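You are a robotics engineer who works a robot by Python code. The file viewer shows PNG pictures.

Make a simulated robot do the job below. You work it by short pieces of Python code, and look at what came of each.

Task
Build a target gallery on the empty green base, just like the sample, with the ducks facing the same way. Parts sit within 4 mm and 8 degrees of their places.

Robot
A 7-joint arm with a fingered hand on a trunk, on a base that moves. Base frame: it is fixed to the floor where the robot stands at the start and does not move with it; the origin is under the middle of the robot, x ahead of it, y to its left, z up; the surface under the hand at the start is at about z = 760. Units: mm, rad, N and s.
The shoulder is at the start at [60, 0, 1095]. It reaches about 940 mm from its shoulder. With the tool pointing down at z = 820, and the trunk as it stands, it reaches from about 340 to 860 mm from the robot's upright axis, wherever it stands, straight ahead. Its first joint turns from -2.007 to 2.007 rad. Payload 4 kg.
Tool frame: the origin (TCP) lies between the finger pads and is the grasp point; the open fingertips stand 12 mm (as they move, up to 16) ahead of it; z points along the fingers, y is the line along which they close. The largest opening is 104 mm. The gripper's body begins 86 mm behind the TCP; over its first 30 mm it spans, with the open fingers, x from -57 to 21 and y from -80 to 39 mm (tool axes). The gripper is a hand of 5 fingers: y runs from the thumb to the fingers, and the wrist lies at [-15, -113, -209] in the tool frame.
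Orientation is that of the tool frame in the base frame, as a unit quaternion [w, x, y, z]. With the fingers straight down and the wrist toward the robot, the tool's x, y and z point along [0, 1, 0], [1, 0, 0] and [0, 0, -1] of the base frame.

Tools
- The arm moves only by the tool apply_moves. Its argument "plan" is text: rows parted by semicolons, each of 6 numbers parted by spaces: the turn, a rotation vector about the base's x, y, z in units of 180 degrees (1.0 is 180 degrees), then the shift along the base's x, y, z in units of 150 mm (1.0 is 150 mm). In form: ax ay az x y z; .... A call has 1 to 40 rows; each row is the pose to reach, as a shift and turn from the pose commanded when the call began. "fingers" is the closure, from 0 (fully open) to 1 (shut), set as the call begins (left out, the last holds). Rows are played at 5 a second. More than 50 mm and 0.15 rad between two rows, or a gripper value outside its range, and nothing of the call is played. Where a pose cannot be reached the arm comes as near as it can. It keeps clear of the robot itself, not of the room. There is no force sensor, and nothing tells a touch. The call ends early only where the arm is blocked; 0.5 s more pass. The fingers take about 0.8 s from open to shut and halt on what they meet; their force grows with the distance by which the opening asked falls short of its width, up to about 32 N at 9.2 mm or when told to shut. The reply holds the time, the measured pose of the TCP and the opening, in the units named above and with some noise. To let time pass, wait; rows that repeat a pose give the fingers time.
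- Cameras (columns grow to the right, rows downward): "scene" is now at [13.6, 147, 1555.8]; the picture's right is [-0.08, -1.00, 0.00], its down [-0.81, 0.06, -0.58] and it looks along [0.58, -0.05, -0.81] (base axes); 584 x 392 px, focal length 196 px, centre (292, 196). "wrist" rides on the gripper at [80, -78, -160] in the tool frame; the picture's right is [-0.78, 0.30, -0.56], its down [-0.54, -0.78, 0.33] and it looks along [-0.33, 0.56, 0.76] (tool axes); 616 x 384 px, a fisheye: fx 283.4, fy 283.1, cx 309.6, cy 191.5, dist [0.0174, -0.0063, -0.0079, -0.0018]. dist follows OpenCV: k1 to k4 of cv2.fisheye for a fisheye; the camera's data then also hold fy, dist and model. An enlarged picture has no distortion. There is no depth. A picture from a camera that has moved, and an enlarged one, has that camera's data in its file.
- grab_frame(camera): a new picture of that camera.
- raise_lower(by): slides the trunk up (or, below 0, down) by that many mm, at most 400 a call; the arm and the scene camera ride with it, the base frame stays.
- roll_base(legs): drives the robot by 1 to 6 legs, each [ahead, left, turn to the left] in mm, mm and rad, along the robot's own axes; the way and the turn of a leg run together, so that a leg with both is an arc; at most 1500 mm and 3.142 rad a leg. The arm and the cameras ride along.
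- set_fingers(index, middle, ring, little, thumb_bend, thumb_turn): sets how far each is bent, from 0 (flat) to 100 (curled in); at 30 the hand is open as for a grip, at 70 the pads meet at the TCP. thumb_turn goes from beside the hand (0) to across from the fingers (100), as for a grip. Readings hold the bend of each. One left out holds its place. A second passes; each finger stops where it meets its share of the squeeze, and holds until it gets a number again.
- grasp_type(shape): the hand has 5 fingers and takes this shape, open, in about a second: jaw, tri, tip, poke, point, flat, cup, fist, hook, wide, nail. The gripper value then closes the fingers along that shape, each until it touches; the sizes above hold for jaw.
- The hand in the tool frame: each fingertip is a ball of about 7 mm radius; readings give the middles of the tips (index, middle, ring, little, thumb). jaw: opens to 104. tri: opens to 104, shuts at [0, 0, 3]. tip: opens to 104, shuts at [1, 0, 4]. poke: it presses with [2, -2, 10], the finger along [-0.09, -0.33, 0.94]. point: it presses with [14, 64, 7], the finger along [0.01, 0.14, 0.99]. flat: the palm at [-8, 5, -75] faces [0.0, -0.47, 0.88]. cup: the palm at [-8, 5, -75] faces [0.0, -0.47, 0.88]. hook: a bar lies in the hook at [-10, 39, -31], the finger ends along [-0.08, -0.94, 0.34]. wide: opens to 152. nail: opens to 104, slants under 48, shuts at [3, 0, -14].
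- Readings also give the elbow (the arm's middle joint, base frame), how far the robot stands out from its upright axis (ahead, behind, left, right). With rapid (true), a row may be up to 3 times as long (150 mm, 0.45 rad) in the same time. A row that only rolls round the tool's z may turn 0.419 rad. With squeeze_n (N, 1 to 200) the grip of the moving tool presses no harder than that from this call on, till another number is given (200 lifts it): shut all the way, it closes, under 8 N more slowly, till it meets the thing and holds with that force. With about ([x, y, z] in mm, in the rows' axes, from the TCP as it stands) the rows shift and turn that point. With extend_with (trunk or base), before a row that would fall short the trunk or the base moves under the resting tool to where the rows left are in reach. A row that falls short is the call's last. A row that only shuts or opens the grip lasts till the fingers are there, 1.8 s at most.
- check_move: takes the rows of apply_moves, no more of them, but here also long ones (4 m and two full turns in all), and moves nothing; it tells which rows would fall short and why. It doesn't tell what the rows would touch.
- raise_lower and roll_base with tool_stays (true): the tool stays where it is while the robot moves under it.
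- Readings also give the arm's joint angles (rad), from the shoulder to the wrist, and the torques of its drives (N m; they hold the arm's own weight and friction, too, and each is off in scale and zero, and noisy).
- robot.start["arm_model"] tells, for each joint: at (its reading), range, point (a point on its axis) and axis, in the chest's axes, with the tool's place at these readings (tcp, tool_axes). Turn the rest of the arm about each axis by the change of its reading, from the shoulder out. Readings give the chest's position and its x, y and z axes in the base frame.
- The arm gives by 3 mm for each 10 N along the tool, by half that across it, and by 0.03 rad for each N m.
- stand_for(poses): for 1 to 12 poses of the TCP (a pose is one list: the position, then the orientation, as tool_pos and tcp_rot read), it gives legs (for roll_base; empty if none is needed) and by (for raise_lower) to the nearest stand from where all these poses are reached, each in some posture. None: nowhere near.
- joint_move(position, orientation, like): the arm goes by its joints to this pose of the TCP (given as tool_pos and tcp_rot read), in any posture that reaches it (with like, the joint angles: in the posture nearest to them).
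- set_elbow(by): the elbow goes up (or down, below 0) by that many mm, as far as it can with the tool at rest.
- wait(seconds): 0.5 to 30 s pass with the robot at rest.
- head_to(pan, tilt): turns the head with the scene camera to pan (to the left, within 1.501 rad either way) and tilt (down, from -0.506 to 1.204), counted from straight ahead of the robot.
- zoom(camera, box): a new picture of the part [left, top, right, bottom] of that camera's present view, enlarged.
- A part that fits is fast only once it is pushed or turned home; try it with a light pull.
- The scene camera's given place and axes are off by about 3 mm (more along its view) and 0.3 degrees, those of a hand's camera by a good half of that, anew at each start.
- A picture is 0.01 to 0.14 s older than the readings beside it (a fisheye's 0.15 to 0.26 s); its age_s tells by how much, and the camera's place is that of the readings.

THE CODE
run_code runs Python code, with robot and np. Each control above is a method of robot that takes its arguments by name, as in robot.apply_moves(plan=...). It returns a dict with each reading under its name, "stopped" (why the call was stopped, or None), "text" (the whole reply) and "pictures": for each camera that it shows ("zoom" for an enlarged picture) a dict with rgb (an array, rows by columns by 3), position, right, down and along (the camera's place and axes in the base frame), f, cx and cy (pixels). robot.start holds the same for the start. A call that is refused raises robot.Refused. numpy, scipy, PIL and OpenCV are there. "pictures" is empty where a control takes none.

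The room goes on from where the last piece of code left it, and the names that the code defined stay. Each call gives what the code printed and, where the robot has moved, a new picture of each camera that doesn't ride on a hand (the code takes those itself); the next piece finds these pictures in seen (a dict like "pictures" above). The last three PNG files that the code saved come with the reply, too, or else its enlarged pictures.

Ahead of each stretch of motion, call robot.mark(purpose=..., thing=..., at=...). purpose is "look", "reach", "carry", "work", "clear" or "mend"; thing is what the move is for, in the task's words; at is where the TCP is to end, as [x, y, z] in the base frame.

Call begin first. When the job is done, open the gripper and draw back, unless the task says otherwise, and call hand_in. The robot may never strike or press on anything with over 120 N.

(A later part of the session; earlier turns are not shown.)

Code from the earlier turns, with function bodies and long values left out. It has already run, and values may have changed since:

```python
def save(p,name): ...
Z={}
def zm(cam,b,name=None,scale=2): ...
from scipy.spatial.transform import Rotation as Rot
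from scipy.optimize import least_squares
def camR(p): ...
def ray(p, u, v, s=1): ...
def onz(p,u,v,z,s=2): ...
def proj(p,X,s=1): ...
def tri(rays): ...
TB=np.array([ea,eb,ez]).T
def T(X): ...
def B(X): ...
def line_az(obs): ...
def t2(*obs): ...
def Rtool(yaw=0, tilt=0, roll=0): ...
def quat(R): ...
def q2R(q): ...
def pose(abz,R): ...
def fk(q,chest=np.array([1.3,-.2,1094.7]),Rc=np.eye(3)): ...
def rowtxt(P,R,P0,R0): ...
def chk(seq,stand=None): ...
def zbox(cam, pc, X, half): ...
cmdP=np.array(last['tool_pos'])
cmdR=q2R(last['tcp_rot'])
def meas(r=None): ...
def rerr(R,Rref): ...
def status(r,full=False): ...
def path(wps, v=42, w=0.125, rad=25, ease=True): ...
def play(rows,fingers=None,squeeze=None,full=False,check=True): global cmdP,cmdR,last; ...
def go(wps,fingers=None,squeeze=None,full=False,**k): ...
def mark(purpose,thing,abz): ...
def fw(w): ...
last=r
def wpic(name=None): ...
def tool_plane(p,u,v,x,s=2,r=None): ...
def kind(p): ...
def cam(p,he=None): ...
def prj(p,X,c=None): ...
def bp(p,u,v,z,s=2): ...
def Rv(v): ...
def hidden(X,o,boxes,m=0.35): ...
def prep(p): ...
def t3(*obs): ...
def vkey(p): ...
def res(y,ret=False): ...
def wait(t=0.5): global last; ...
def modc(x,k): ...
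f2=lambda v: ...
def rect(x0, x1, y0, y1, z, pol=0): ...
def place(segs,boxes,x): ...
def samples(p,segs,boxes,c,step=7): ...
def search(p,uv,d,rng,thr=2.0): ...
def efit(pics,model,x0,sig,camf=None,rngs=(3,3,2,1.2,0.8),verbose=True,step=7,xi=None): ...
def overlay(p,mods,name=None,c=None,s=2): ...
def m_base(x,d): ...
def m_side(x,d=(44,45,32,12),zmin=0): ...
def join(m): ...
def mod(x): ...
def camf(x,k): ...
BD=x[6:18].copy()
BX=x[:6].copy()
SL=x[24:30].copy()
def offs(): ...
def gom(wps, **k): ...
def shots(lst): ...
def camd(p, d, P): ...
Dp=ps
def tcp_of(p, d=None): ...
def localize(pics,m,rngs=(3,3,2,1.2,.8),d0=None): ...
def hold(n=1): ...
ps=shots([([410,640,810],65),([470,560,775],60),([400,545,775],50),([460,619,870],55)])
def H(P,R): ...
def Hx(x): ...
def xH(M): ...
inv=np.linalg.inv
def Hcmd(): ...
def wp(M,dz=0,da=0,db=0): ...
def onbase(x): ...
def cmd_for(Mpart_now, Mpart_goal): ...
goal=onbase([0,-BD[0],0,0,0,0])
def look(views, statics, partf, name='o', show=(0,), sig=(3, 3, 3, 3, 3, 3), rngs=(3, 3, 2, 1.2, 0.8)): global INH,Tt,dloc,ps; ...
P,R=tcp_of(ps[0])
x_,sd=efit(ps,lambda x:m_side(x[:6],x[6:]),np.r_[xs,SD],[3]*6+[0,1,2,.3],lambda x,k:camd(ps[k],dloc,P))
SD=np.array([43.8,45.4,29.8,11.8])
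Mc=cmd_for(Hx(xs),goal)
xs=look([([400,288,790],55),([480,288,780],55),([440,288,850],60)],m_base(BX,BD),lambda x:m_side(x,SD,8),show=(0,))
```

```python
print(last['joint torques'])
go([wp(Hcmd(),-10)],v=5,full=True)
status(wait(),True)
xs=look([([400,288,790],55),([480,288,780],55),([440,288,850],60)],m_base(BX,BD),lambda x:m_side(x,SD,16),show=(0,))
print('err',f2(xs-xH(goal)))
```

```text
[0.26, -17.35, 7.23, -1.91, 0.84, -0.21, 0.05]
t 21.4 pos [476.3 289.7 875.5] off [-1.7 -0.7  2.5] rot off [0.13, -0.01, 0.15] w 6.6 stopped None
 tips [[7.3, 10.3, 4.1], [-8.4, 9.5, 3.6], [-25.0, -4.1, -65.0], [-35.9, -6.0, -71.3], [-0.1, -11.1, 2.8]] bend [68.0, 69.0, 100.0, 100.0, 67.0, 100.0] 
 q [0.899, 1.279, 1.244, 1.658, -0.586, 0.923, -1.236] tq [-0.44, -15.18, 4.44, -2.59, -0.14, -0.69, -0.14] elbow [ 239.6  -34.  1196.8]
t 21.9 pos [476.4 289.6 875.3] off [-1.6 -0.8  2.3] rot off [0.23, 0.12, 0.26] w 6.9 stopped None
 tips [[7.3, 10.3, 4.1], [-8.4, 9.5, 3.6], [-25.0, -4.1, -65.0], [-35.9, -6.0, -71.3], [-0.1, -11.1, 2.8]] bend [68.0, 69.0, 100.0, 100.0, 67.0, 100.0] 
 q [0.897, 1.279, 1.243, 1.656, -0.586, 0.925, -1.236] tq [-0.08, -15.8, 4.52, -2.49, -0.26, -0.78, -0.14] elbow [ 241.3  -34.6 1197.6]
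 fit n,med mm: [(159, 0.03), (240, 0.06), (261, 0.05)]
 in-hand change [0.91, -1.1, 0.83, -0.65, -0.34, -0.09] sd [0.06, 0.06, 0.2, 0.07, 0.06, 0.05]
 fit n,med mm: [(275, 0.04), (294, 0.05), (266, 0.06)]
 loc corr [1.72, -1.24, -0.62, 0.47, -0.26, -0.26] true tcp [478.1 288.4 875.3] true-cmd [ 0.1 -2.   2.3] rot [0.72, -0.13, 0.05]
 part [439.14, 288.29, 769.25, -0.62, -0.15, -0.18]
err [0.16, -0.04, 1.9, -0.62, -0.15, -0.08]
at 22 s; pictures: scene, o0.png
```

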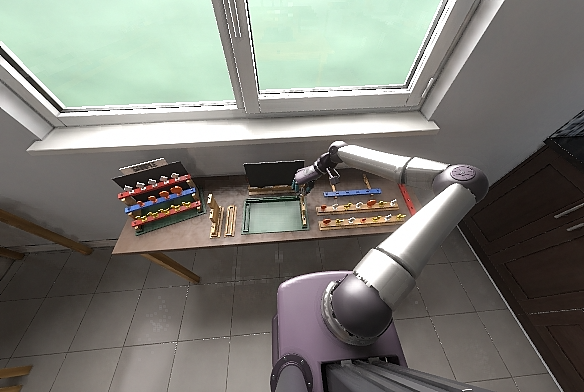

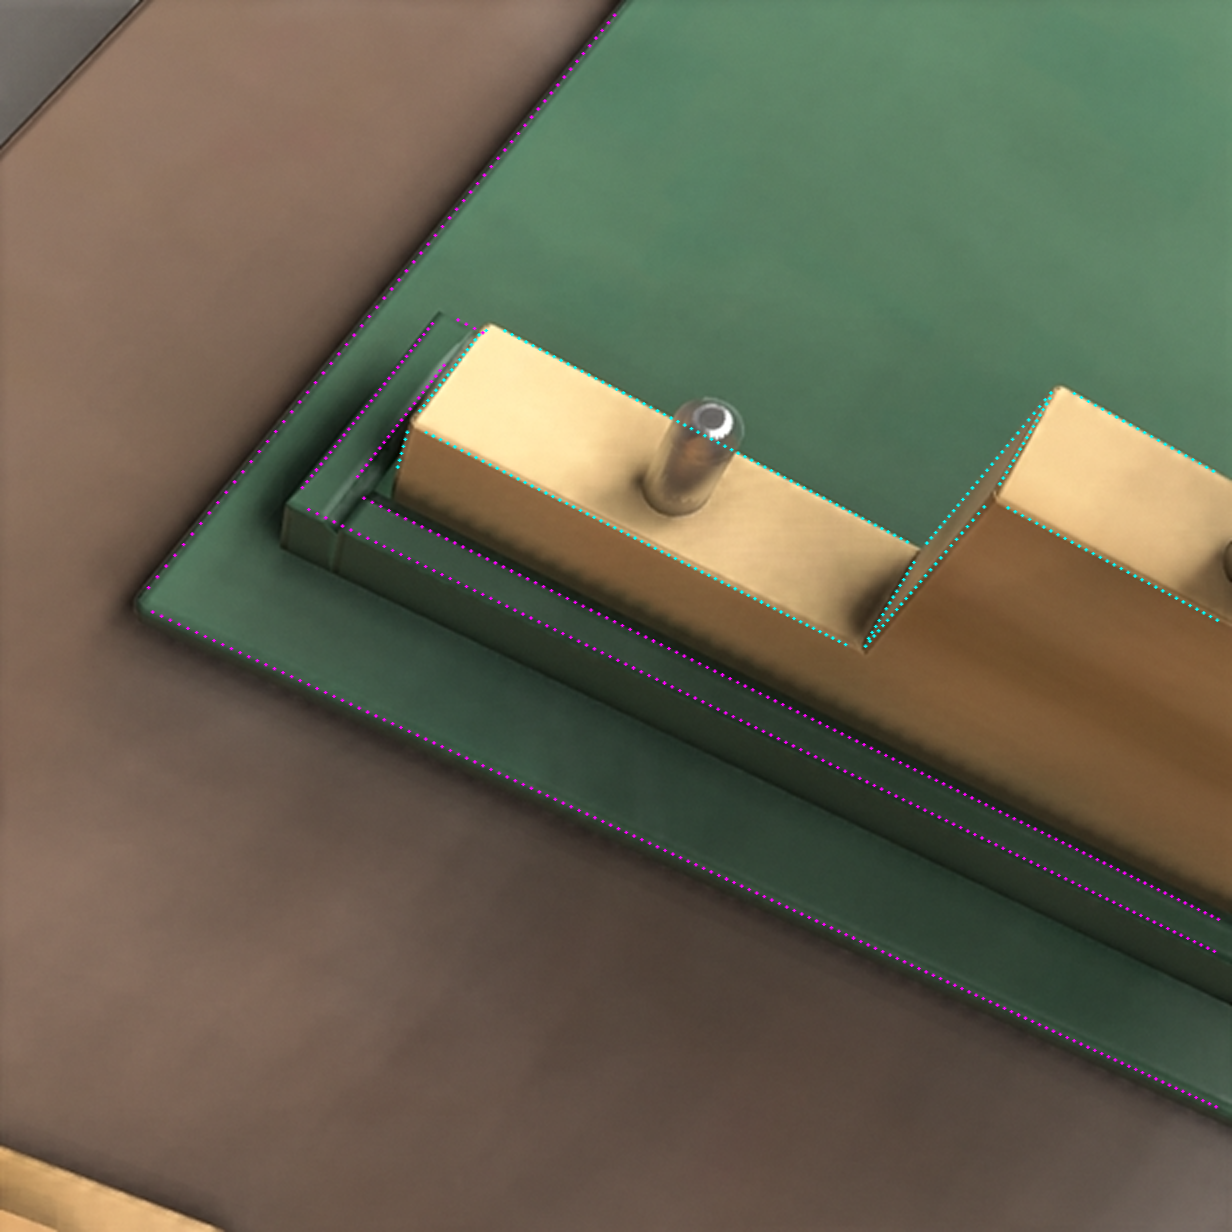

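```python
P,R=tcp_of(ps[0]);c=camd(ps[0],dloc,P)
def onplane(p,c,u,v,ax,val,s=2):
    R,o=c;d=R@np.array([(u/s-p['cx'])/p['f'],(v/s-p['cy'])/p['f'],1]);return o+d*(val-o[ax])/d[ax]
top=onplane(ps[0],c,287,507,2,782.4);print(top)
print(onplane(ps[0],c,283,548,1,top[1]),onplane(ps[0],c,333,573,1,top[1]),onplane(ps[0],c,1232,1004,1,top[1]-.2))
zm('wrist',zbox('wrist',wpic(),[375,280,775],20),'g1');zm('wrist',zbox('wrist',wpic(),[515,280,775],20),'g2')
```

```text
[367.3 276.6 782.4]
[367.6 276.6 770. ] [372.5 276.6 769.7] [471.9 276.4 770.3]
at 22 s; pictures: g1.png, g2.png
```

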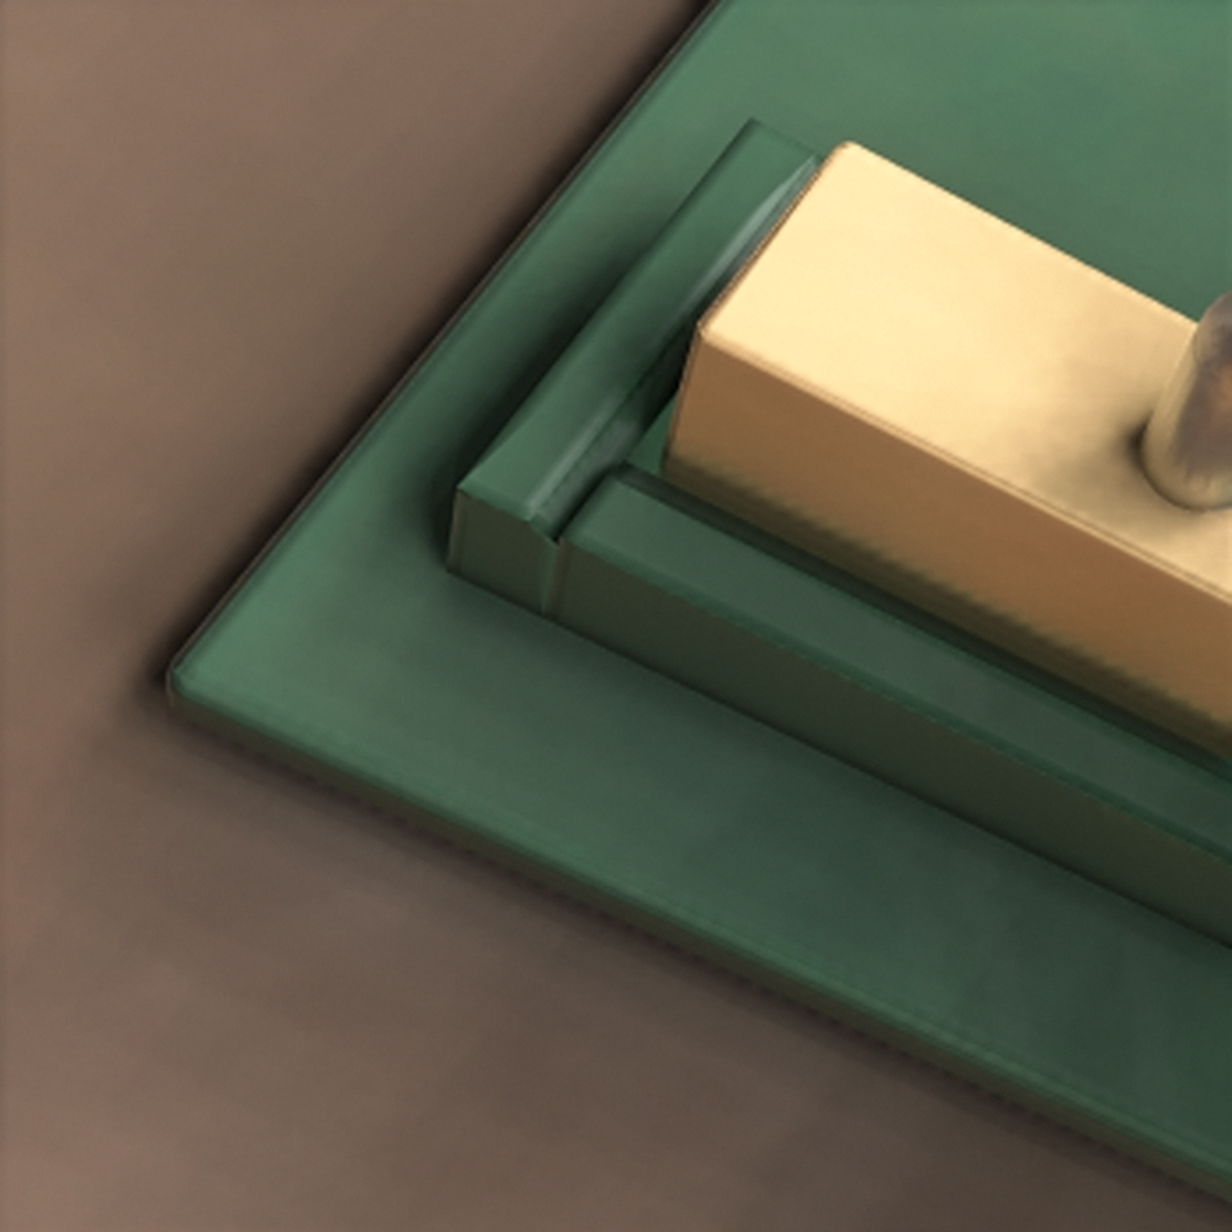

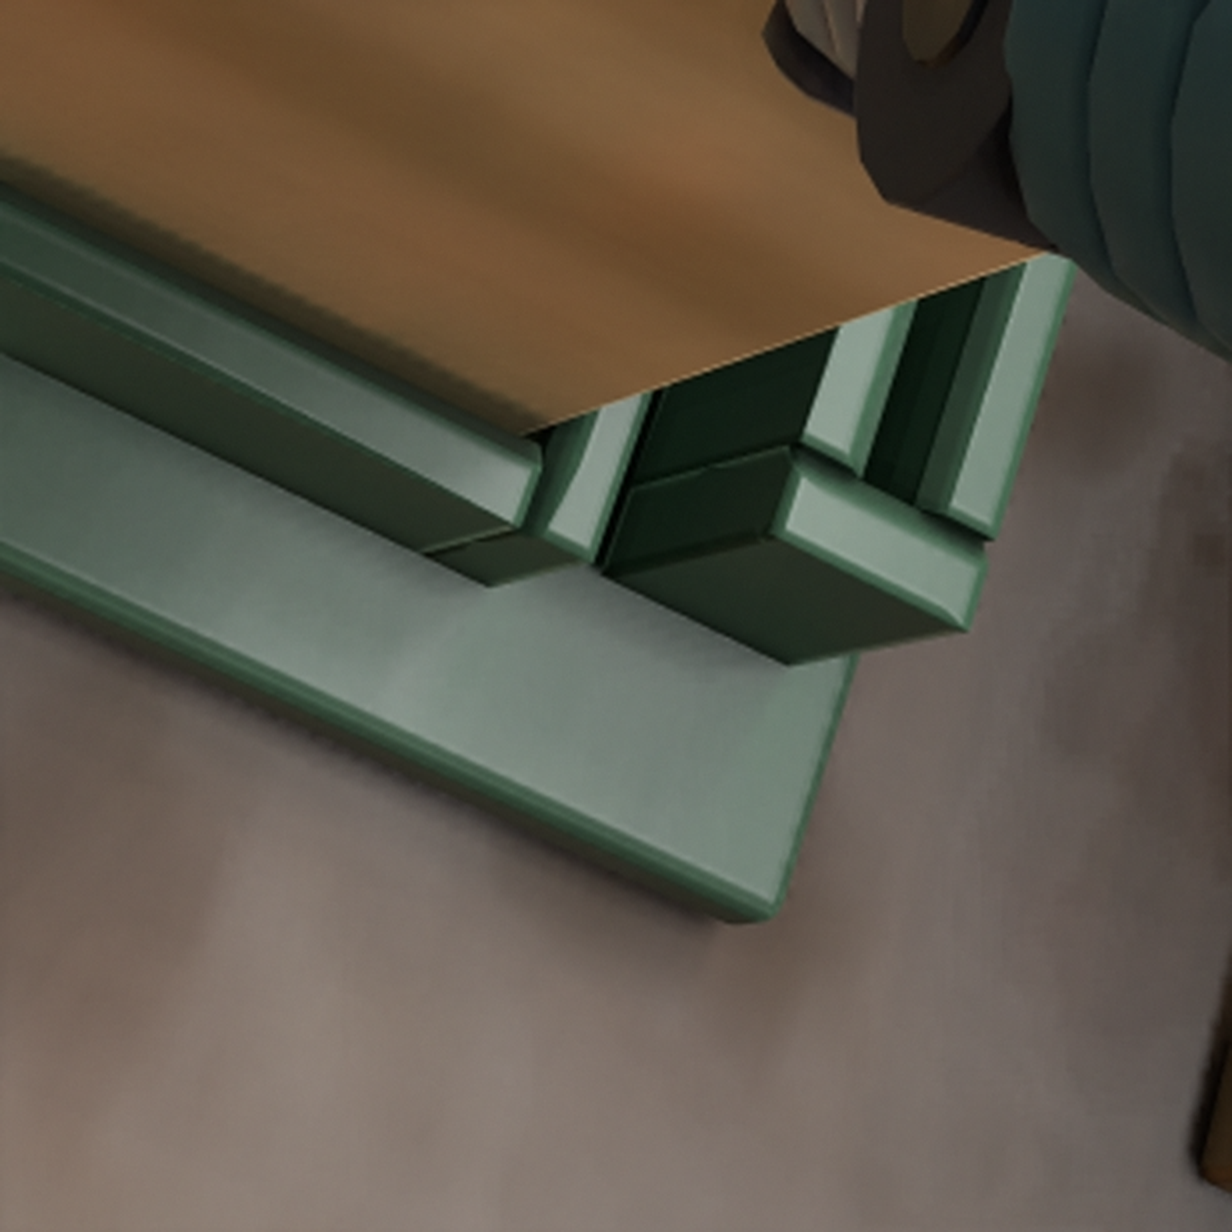

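```python
FLOOR=1.9
print('sample rail ends',bp(Z['t1'],222,275,810),bp(Z['t1'],136,36,856),bp(Z['t1'],297,382,768))
SRp=xH(onbase([0,-BD[0],FLOOR,0,0,0]))
mark('clear','stepped side',T(cmdP)+[0,0,55])
play(hold(1),fingers=fw(26))
tgt=np.array([465.5,678.2,874])-[2.0,-1.5,-1.0]
mark('reach','second stepped side',tgt)
Rg=Rtool(90.0,-2)
go([(T(cmdP)+[0,0,62],cmdR),(tgt+[0,0,62],Rg),(tgt+[0,0,36],Rg)],v=40,rad=22)
status(wait())
ps=shots([([410,679,810],65),([470,560,775],60),([400,545,775],50),([460,679,870],55)])
worldL=join([m_base(BX,BD),m_side(SL+[0,0,.4,0,0,0],SD,14)])
d=localize(ps,m_side(SL+[0,0,.4,0,0,0],SD,14))
P,R=tcp_of(ps[0]);overlay(ps[3],[worldL],'o0',camd(ps[3],d,P))
W=wpic('wf');zm('wrist',zbox('wrist',W,[500,850,850],90),'g1')
```

```text
sample rail ends [496.6 745.9 810. ] [561.9 769.3 856. ] [480.  733.2 768. ]
t 23.3 pos [478.  290.2 872.6] off [-0.1 -0.3 -0.4] rot off [0.24, 0.01, 0.03] w 27.0 stopped None
t 27.3 pos [466.2 679.4 909.1] off [ 2.7 -0.3 -1.9] rot off [-0.02, -0.01, -0.17] w 27.0 stopped None
t 27.8 pos [466.2 679.4 909.1] off [ 2.7 -0.3 -1.9] rot off [-0.02, -0.01, -0.17] w 27.0 stopped None
 fit n,med mm: [(182, 0.04), (216, 0.04)]
 loc corr [1.55, 1.39, 0.44, -0.06, -0.13, 0.11] true tcp [466.9 679.  909. ] true-cmd [ 3.4 -0.7 -2. ] rot [-0.12, -0.13, -0.01]
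at 28 s; pictures: scene, o0.png, wf.png, g1.png
```

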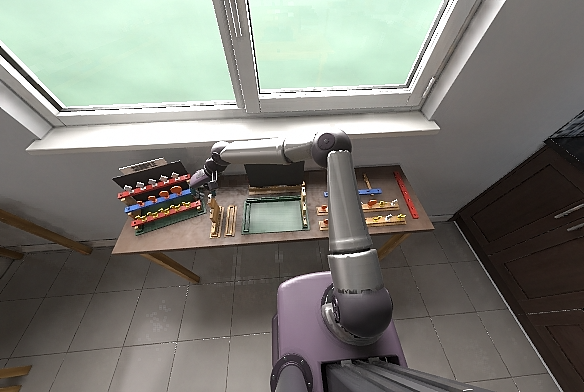

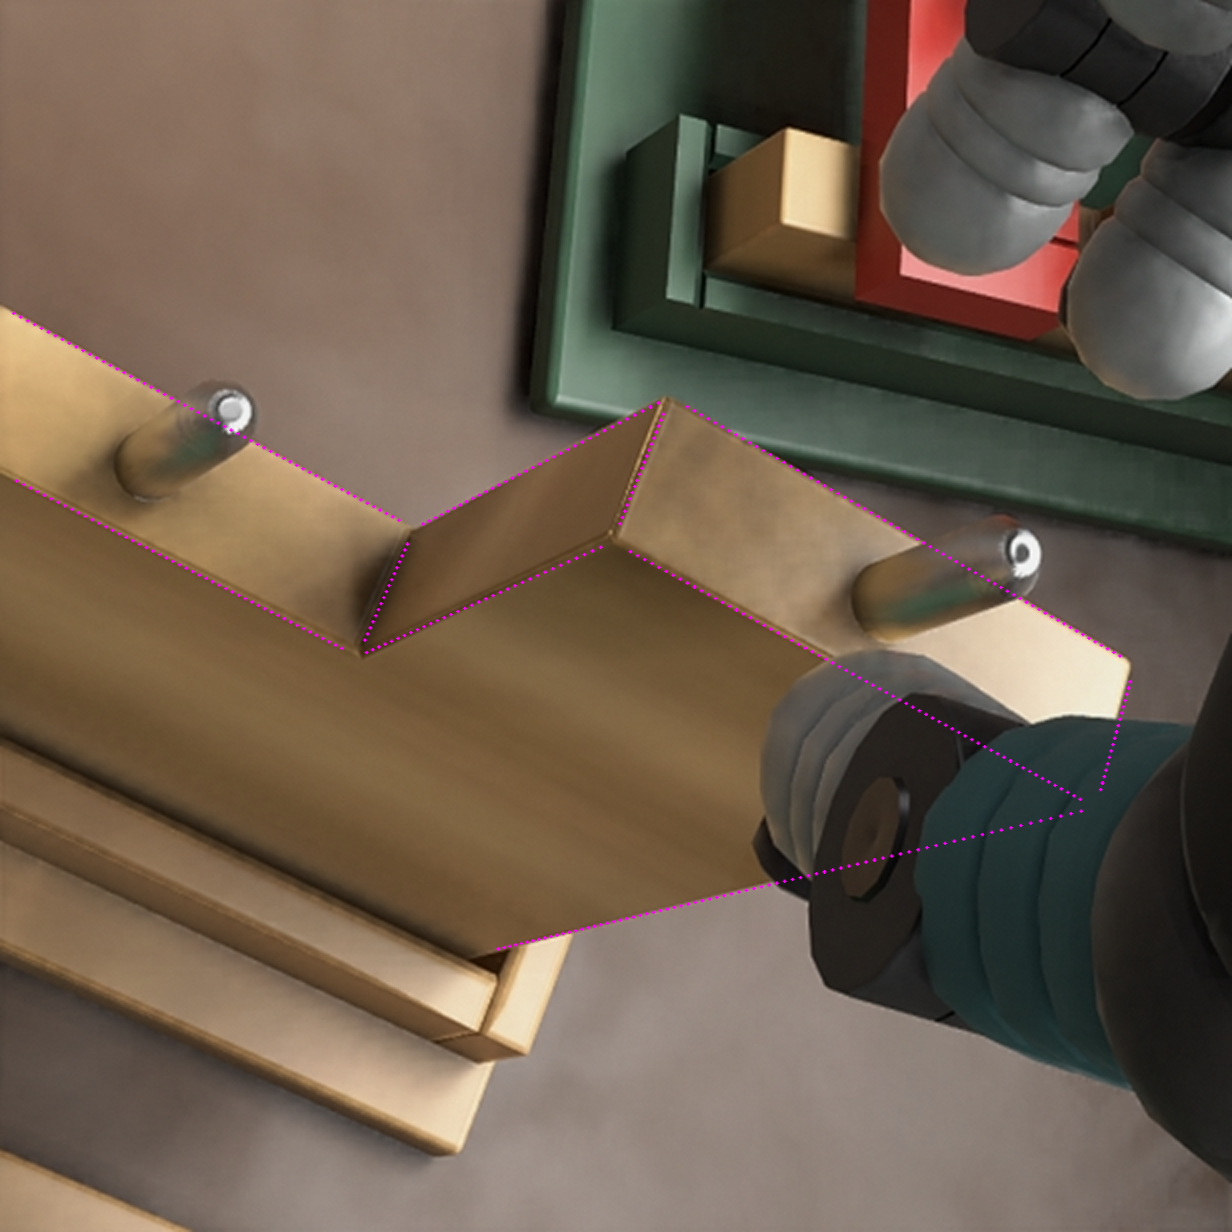

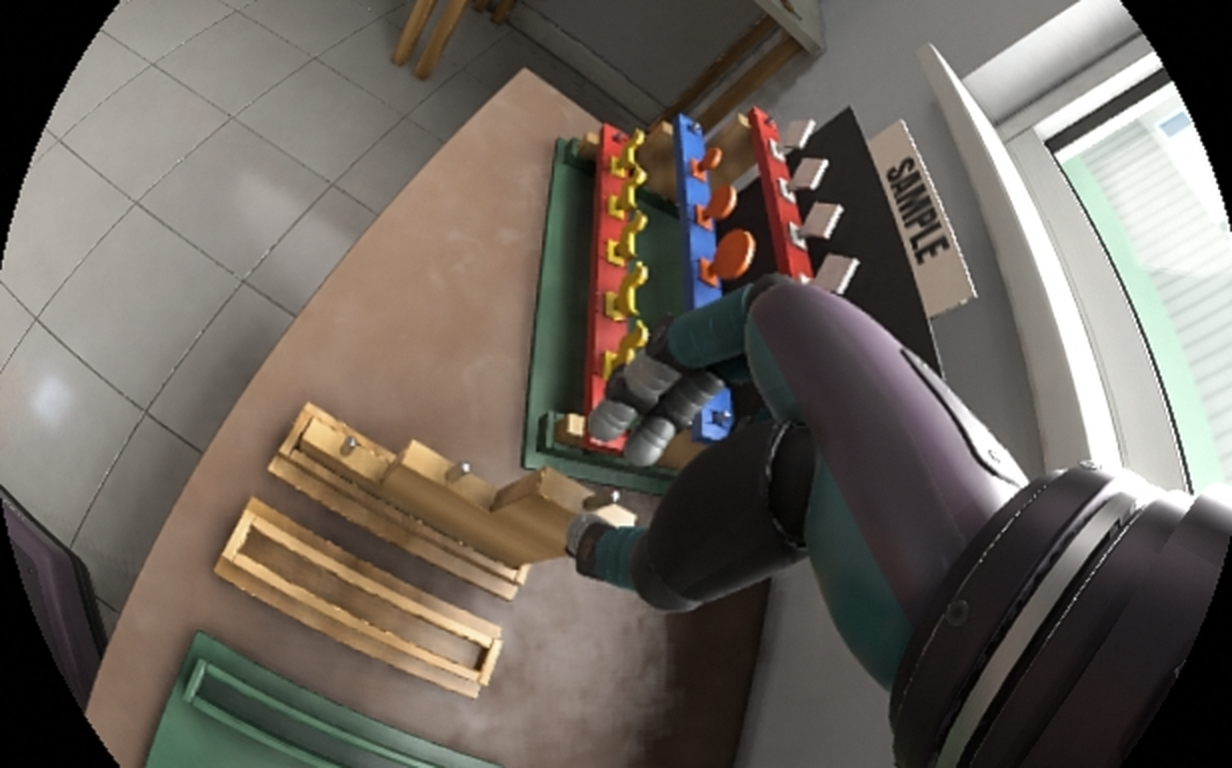

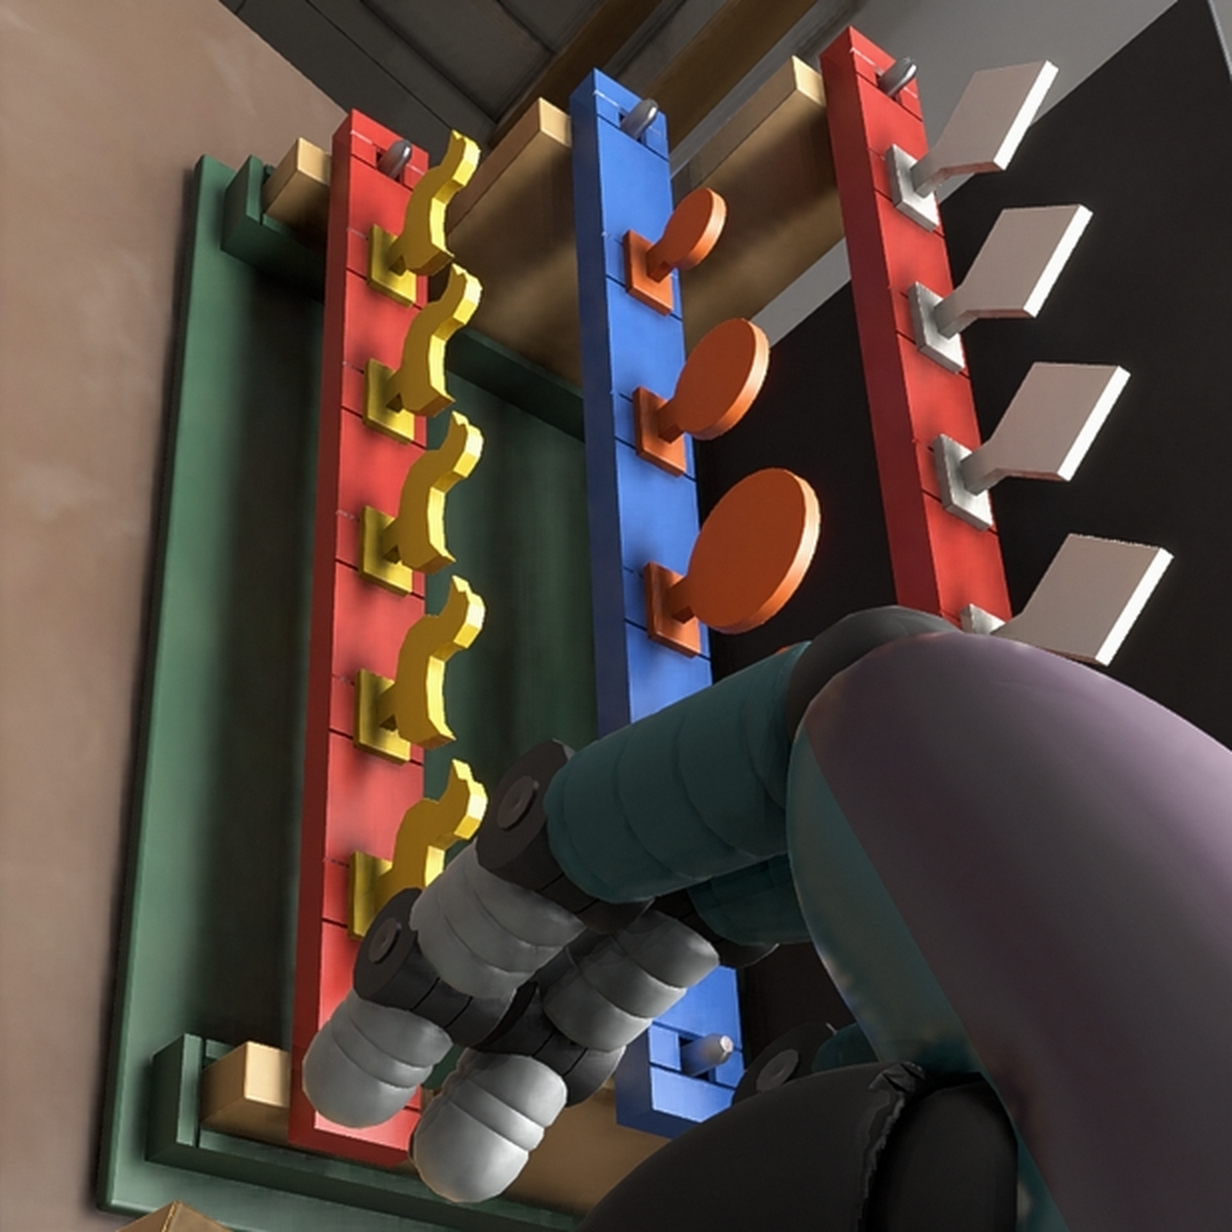

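```python
Z['samp']=Z['g1'];Z['samp2']=ps[3]
Tt=H(*tcp_of(ps[0],d))
go([(T(cmdP)+np.array([465.8,678.2,874])-Tt[:3,3],cmdR)],v=20)
play(hold(1),fingers=1,squeeze=20)
status(wait(),True)
INH=inv(H([465.8,678.2,874],Tt[:3,:3]))@Hx(SL+[0,0,.4,0,0,0])
xs=look([([410,679,810],65),([470,560,775],60),([400,545,775],50),([460,679,870],55)],m_base(BX,BD),lambda x:m_side(x,SD,14),show=(3,))
```

```text
t 29.0 pos [462.7 678.3 876.8] off [ 0.3 -0.7  0.8] rot off [-0.14, -0.03, -0.15] w 27.0 stopped None
t 30.4 pos [462.8 678.4 876.7] off [ 0.4 -0.6  0.7] rot off [-0.13, -0.03, -0.17] w 7.6 stopped None
t 30.9 pos [462.6 678.4 876.8] off [ 0.1 -0.5  0.8] rot off [-0.04, 0.1, -0.17] w 5.5 stopped None
 tips [[8.6, 9.5, 4.5], [-10.4, 8.9, 3.9], [-24.8, -6.3, -61.6], [-35.9, -7.5, -67.3], [0.5, -12.2, 2.8]] bend [68.0, 68.0, 99.0, 100.0, 67.0, 100.0] 
 q [-0.077, 1.229, 1.049, 1.312, -0.656, 0.585, -0.642] tq [0.42, -20.56, 6.74, -4.18, 0.32, -0.64, 0.02] elbow [ 356.1  253.5 1211.4]
 fit n,med mm: [(192, 0.05), (208, 0.06)]
 in-hand change [2.44, 0.09, -0.93, -0.09, -0.16, -0.84] sd [0.09, 0.08, 0.26, 0.11, 0.1, 0.05]
 fit n,med mm: [(425, 0.07), (315, 0.07)]
 loc corr [-0.15, -1.31, 0.27, 0.85, -0.36, -0.0] true tcp [463.2 676.7 876.1] true-cmd [ 0.8 -2.3  0.2] rot [0.86, -0.39, -0.08]
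 part [429.88, 678.87, 766.99, 0.9, -0.43, -0.12]
at 31 s; pictures: scene, o3.png
```

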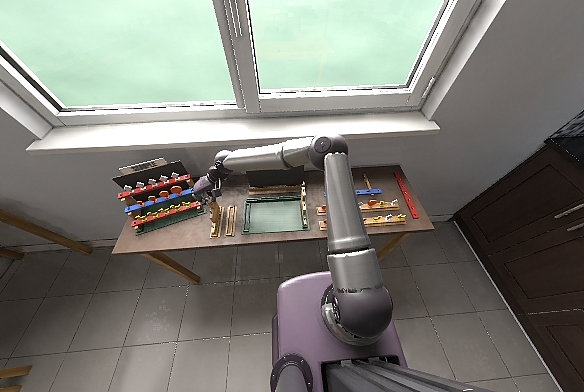

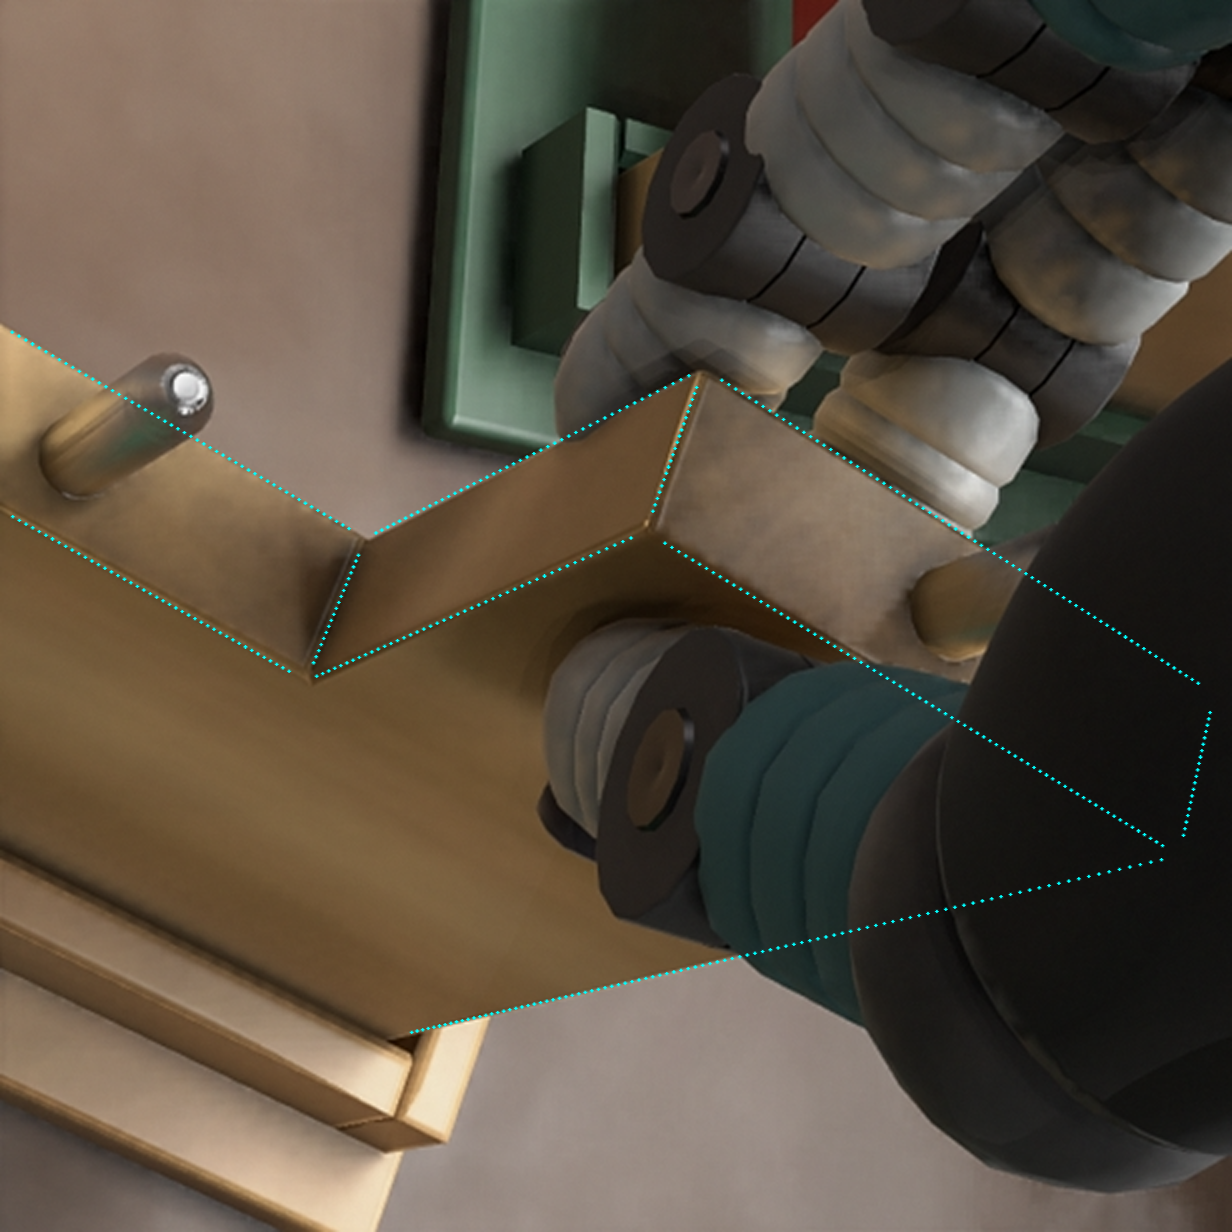

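```python
def localize(pics,m,rngs=(3,3,2,1.2,.8),d0=None,sr=.1):
    P,R=tcp_of(pics[0])
    d,sd=efit(pics,lambda x:m,np.zeros(6),[2,2,2,sr,sr,sr],lambda x,k:camd(pics[k],x,P),rngs=rngs,xi=d0)
    print(' loc corr',f2(d),'true tcp',P+d[:3],'true-cmd',P+d[:3]-T(cmdP),'rot',f2(Rot.from_matrix(Rv(d[3:])@R@(TB.T@cmdR).T).as_rotvec(degrees=True)));return d
BASEPICS=[list(Dp),list(ps)]
goal=onbase([0,BD[0],FLOOR,0,0,0]);print(xH(goal))
now=xs.copy();now[3]=0.1;now[4]=-1.2;now[0]+=1.5
Mc=cmd_for(Hx(now),goal);print(Mc[:3,3],rerr(TB@Mc[:3,:3],Rtool(90)))
mark('carry','second stepped side',Mc[:3,3])
go([wp(Hcmd(),40),wp(Mc,38),wp(Mc,21)],v=30,rad=16)
status(wait(),True)
vs=[([400,544,800],55),([480,544,790],55),([440,544,860],60),([460,420,780],100)]
xs=look(vs,m_base(BX,BD),lambda x:m_side(x,SD),show=(0,1))
print('err',f2(xs-xH(goal)))
```

```text
[439.4 544.5 769.3   0.    0.   -0.1]
[472.8 544.8 877.5] [ 1.9  1.2 -0. ]
t 33.1 pos [471.7 543.9 899. ] off [-1.  -0.9  0.5] rot off [0.22, -0.02, -0.28] w 6.0 stopped None
t 33.6 pos [472.  543.8 898.8] off [-0.8 -1.   0.3] rot off [0.22, -0.02, -0.28] w 6.0 stopped None
 tips [[7.9, 9.0, 3.5], [-5.2, 8.0, 2.8], [-24.4, -5.3, -64.5], [-37.0, -5.0, -70.8], [2.3, -12.6, 3.4]] bend [69.0, 70.0, 100.0, 100.0, 67.0, 100.0] 
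 q [0.3, 1.173, 1.161, 1.557, -0.614, 0.646, -0.798] tq [0.21, -18.88, 6.9, -3.0, 0.48, -0.69, 0.07] elbow [ 338.2  128.1 1228. ]
 fit n,med mm: [(156, 0.09), (241, 0.18), (268, 0.16), (73, 0.11)]
 in-hand change [-2.2, -3.45, 3.39, -3.33, 1.08, 0.9] sd [0.08, 0.07, 0.23, 0.04, 0.08, 0.04]
 fit n,med mm: [(193, 0.09), (372, 0.2), (255, 0.15), (537, 0.17)]
 loc corr [0.87, -1.27, -0.86, 0.02, 0.02, -0.1] true tcp [473.6 543.  897.1] true-cmd [ 0.8 -1.7 -1.4] rot [0.2, -0.11, -0.33]
 part [435.21, 540.5, 792.23, -3.18, 2.13, 0.55]
err [-4.23, -4.0, 22.97, -3.18, 2.13, 0.66]
at 34 s; pictures: scene, o0.png, o1.png
```

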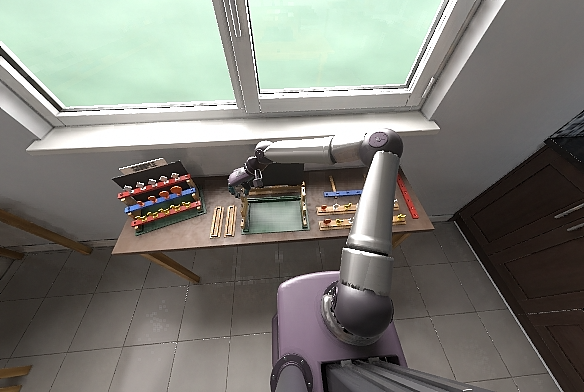

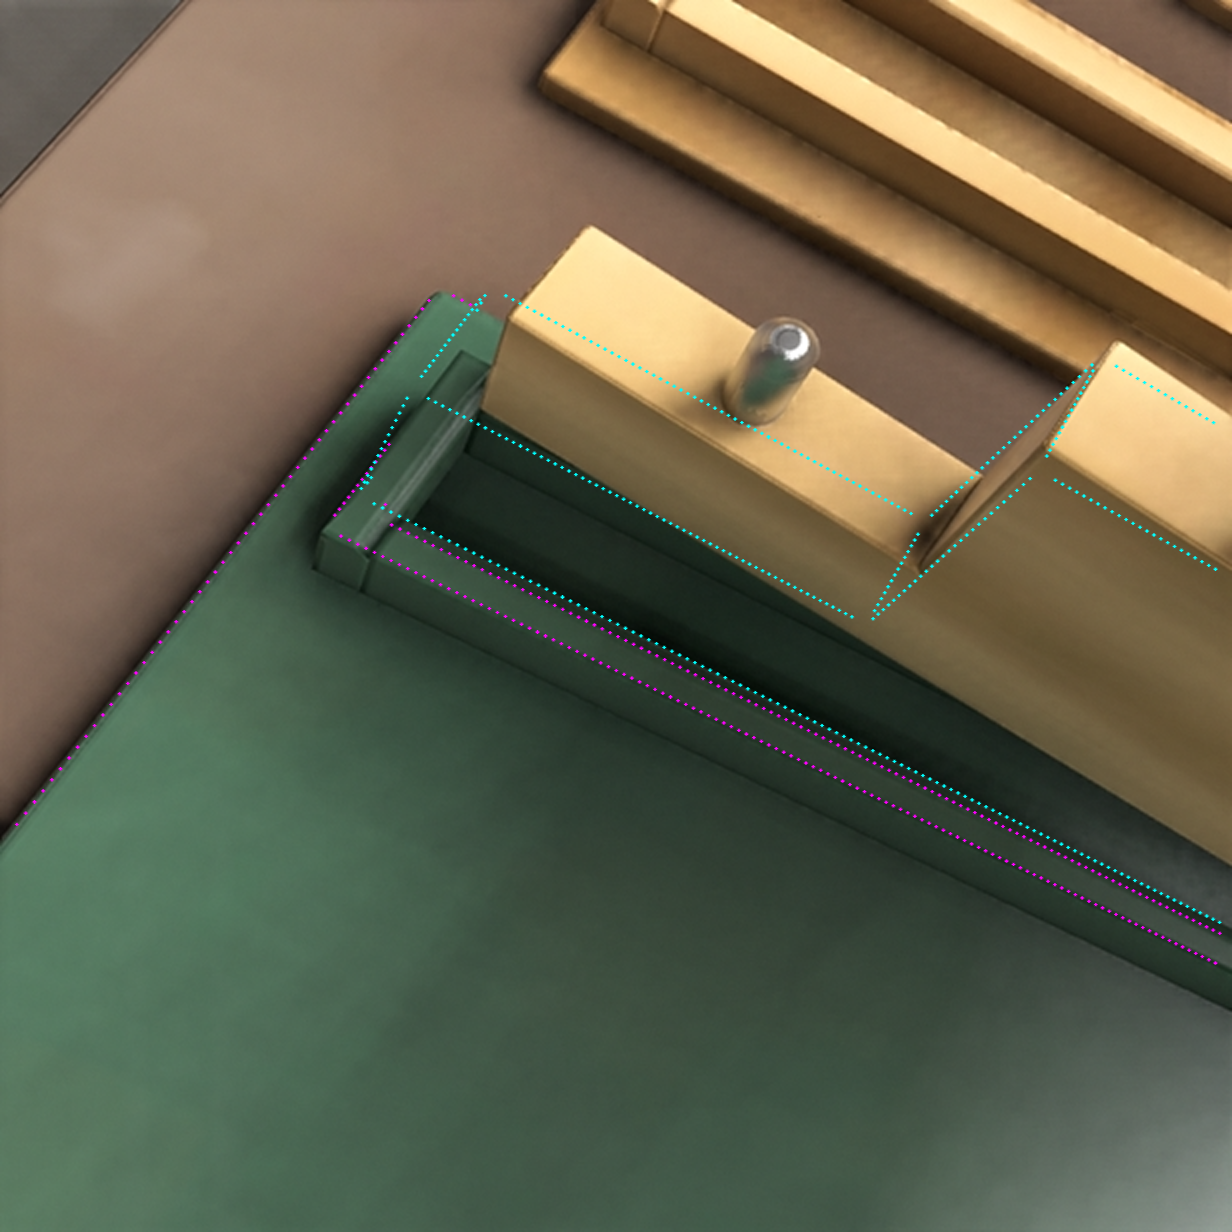

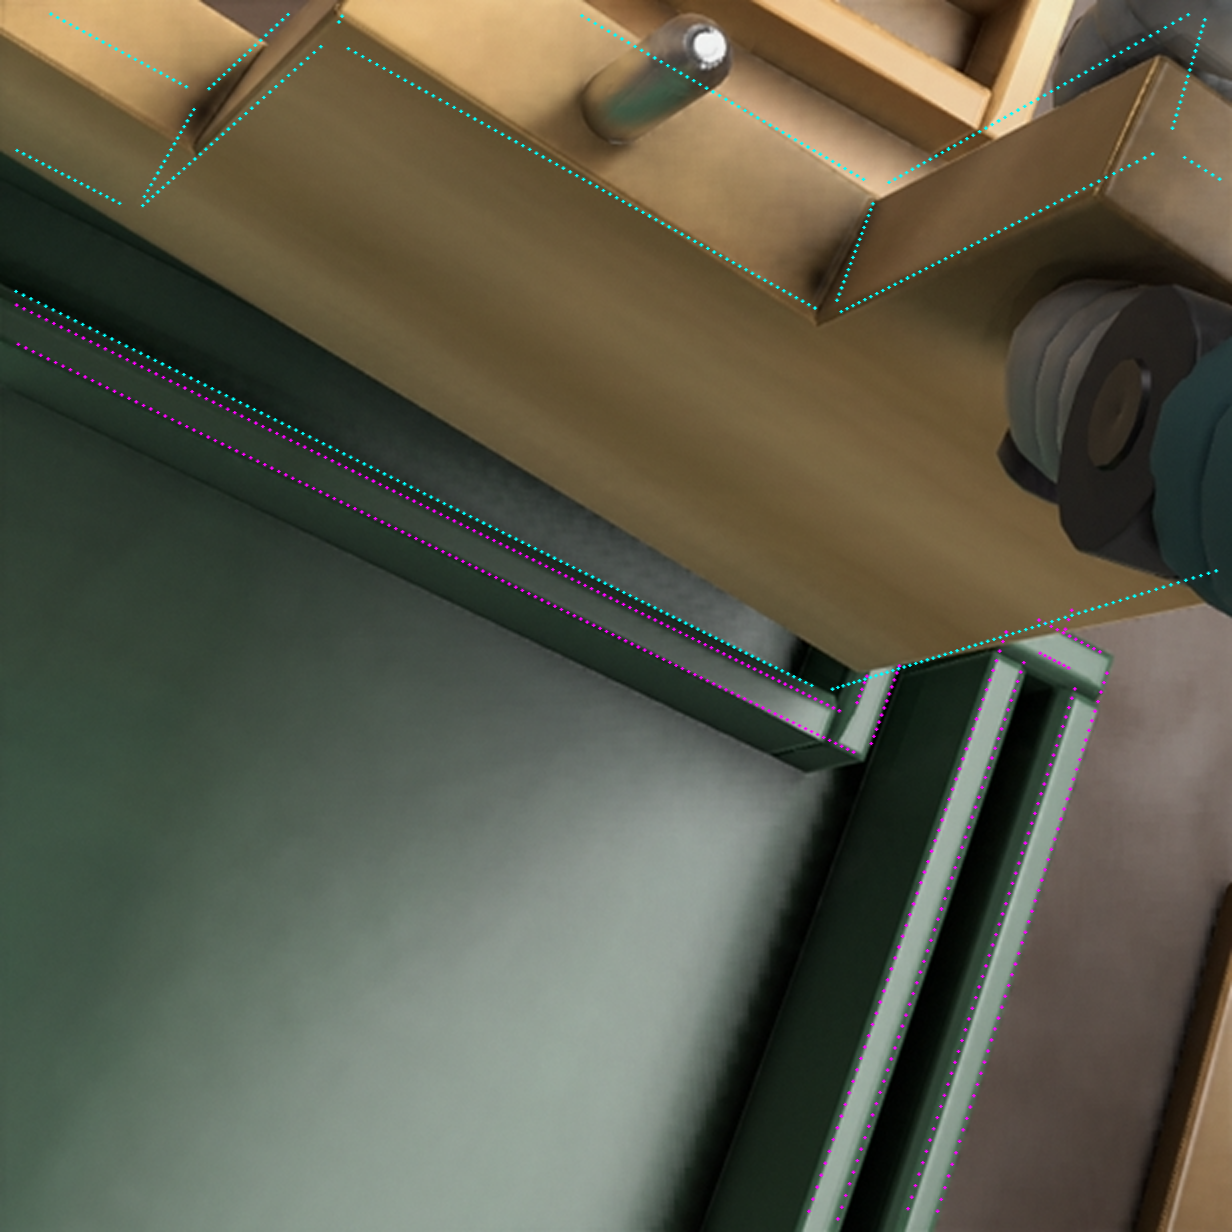

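```python
def pnp(obs,x0,cams=None,sig=(10,10,10,10,10,10)):
    # obs: (pic index, u, v (2x px), local point)
    P,R=tcp_of(ps[0]);C=[camd(p,dloc,P) for p in ps]
    def res(x):
        M=Hx(x);return np.r_[np.concatenate([prj(ps[k],M[:3,:3]@np.array(X,float)+M[:3,3],C[k])[0]-[u/2,v/2] for k,u,v,X in obs]),(x-x0)/np.array(sig)]
    s=least_squares(res,np.array(x0,float));print('pnp',f2(s.x),'rms px',round(float(np.sqrt(np.mean(s.fun**2))),2));return s.x
L,Hh,h1,t=SD;t/=2
xs=pnp([(0,511,318,(-1.5*L,-t,h1)),(0,589,227,(-1.5*L,t,h1)),(0,918,572,(-.5*L,-t,h1)),(0,1045,445,(-.5*L,-t,h1+Hh)),(0,1117,343,(-.5*L,t,h1+Hh)),
 (1,820,322,(.5*L,-t,h1+Hh)),(1,1103,193,(.5*L,-t,h1+2*Hh)),(1,1160,57,(.5*L,t,h1+2*Hh)),(1,858,675,(1.5*L,-t,0))],xH(goal)+[0,0,20,0,0,0])
INH=inv(Tt)@Hx(xs)
xs=look(vs,m_base(BX,BD),lambda x:m_side(x,SD),show=(0,2))
print('err',f2(xs-xH(goal)))
zm('scene',zbox('scene',seen['scene'],[460,544,860],35),'g2')
```

```text
pnp [439.23, 549.8, 788.71, 2.28, -0.44, -4.57] rms px 1.26
 fit n,med mm: [(205, 0.03), (291, 0.03), (345, 0.02), (70, 0.1)]
 in-hand change [-0.08, 0.08, 0.12, 0.17, -0.25, -0.09] sd [0.05, 0.05, 0.16, 0.03, 0.05, 0.03]
 fit n,med mm: [(220, 0.09), (372, 0.2), (254, 0.15), (537, 0.17)]
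 loc corr [0.84, -1.29, -0.83, 0.03, 0.01, -0.09] true tcp [473.5 543.  897.1] true-cmd [ 0.8 -1.8 -1.4] rot [0.21, -0.12, -0.32]
 part [439.12, 549.87, 788.86, 2.45, -0.7, -4.65]
err [-0.32, 5.37, 19.61, 2.45, -0.7, -4.55]
at 34 s; pictures: o0.png, o2.png, g2.png
```

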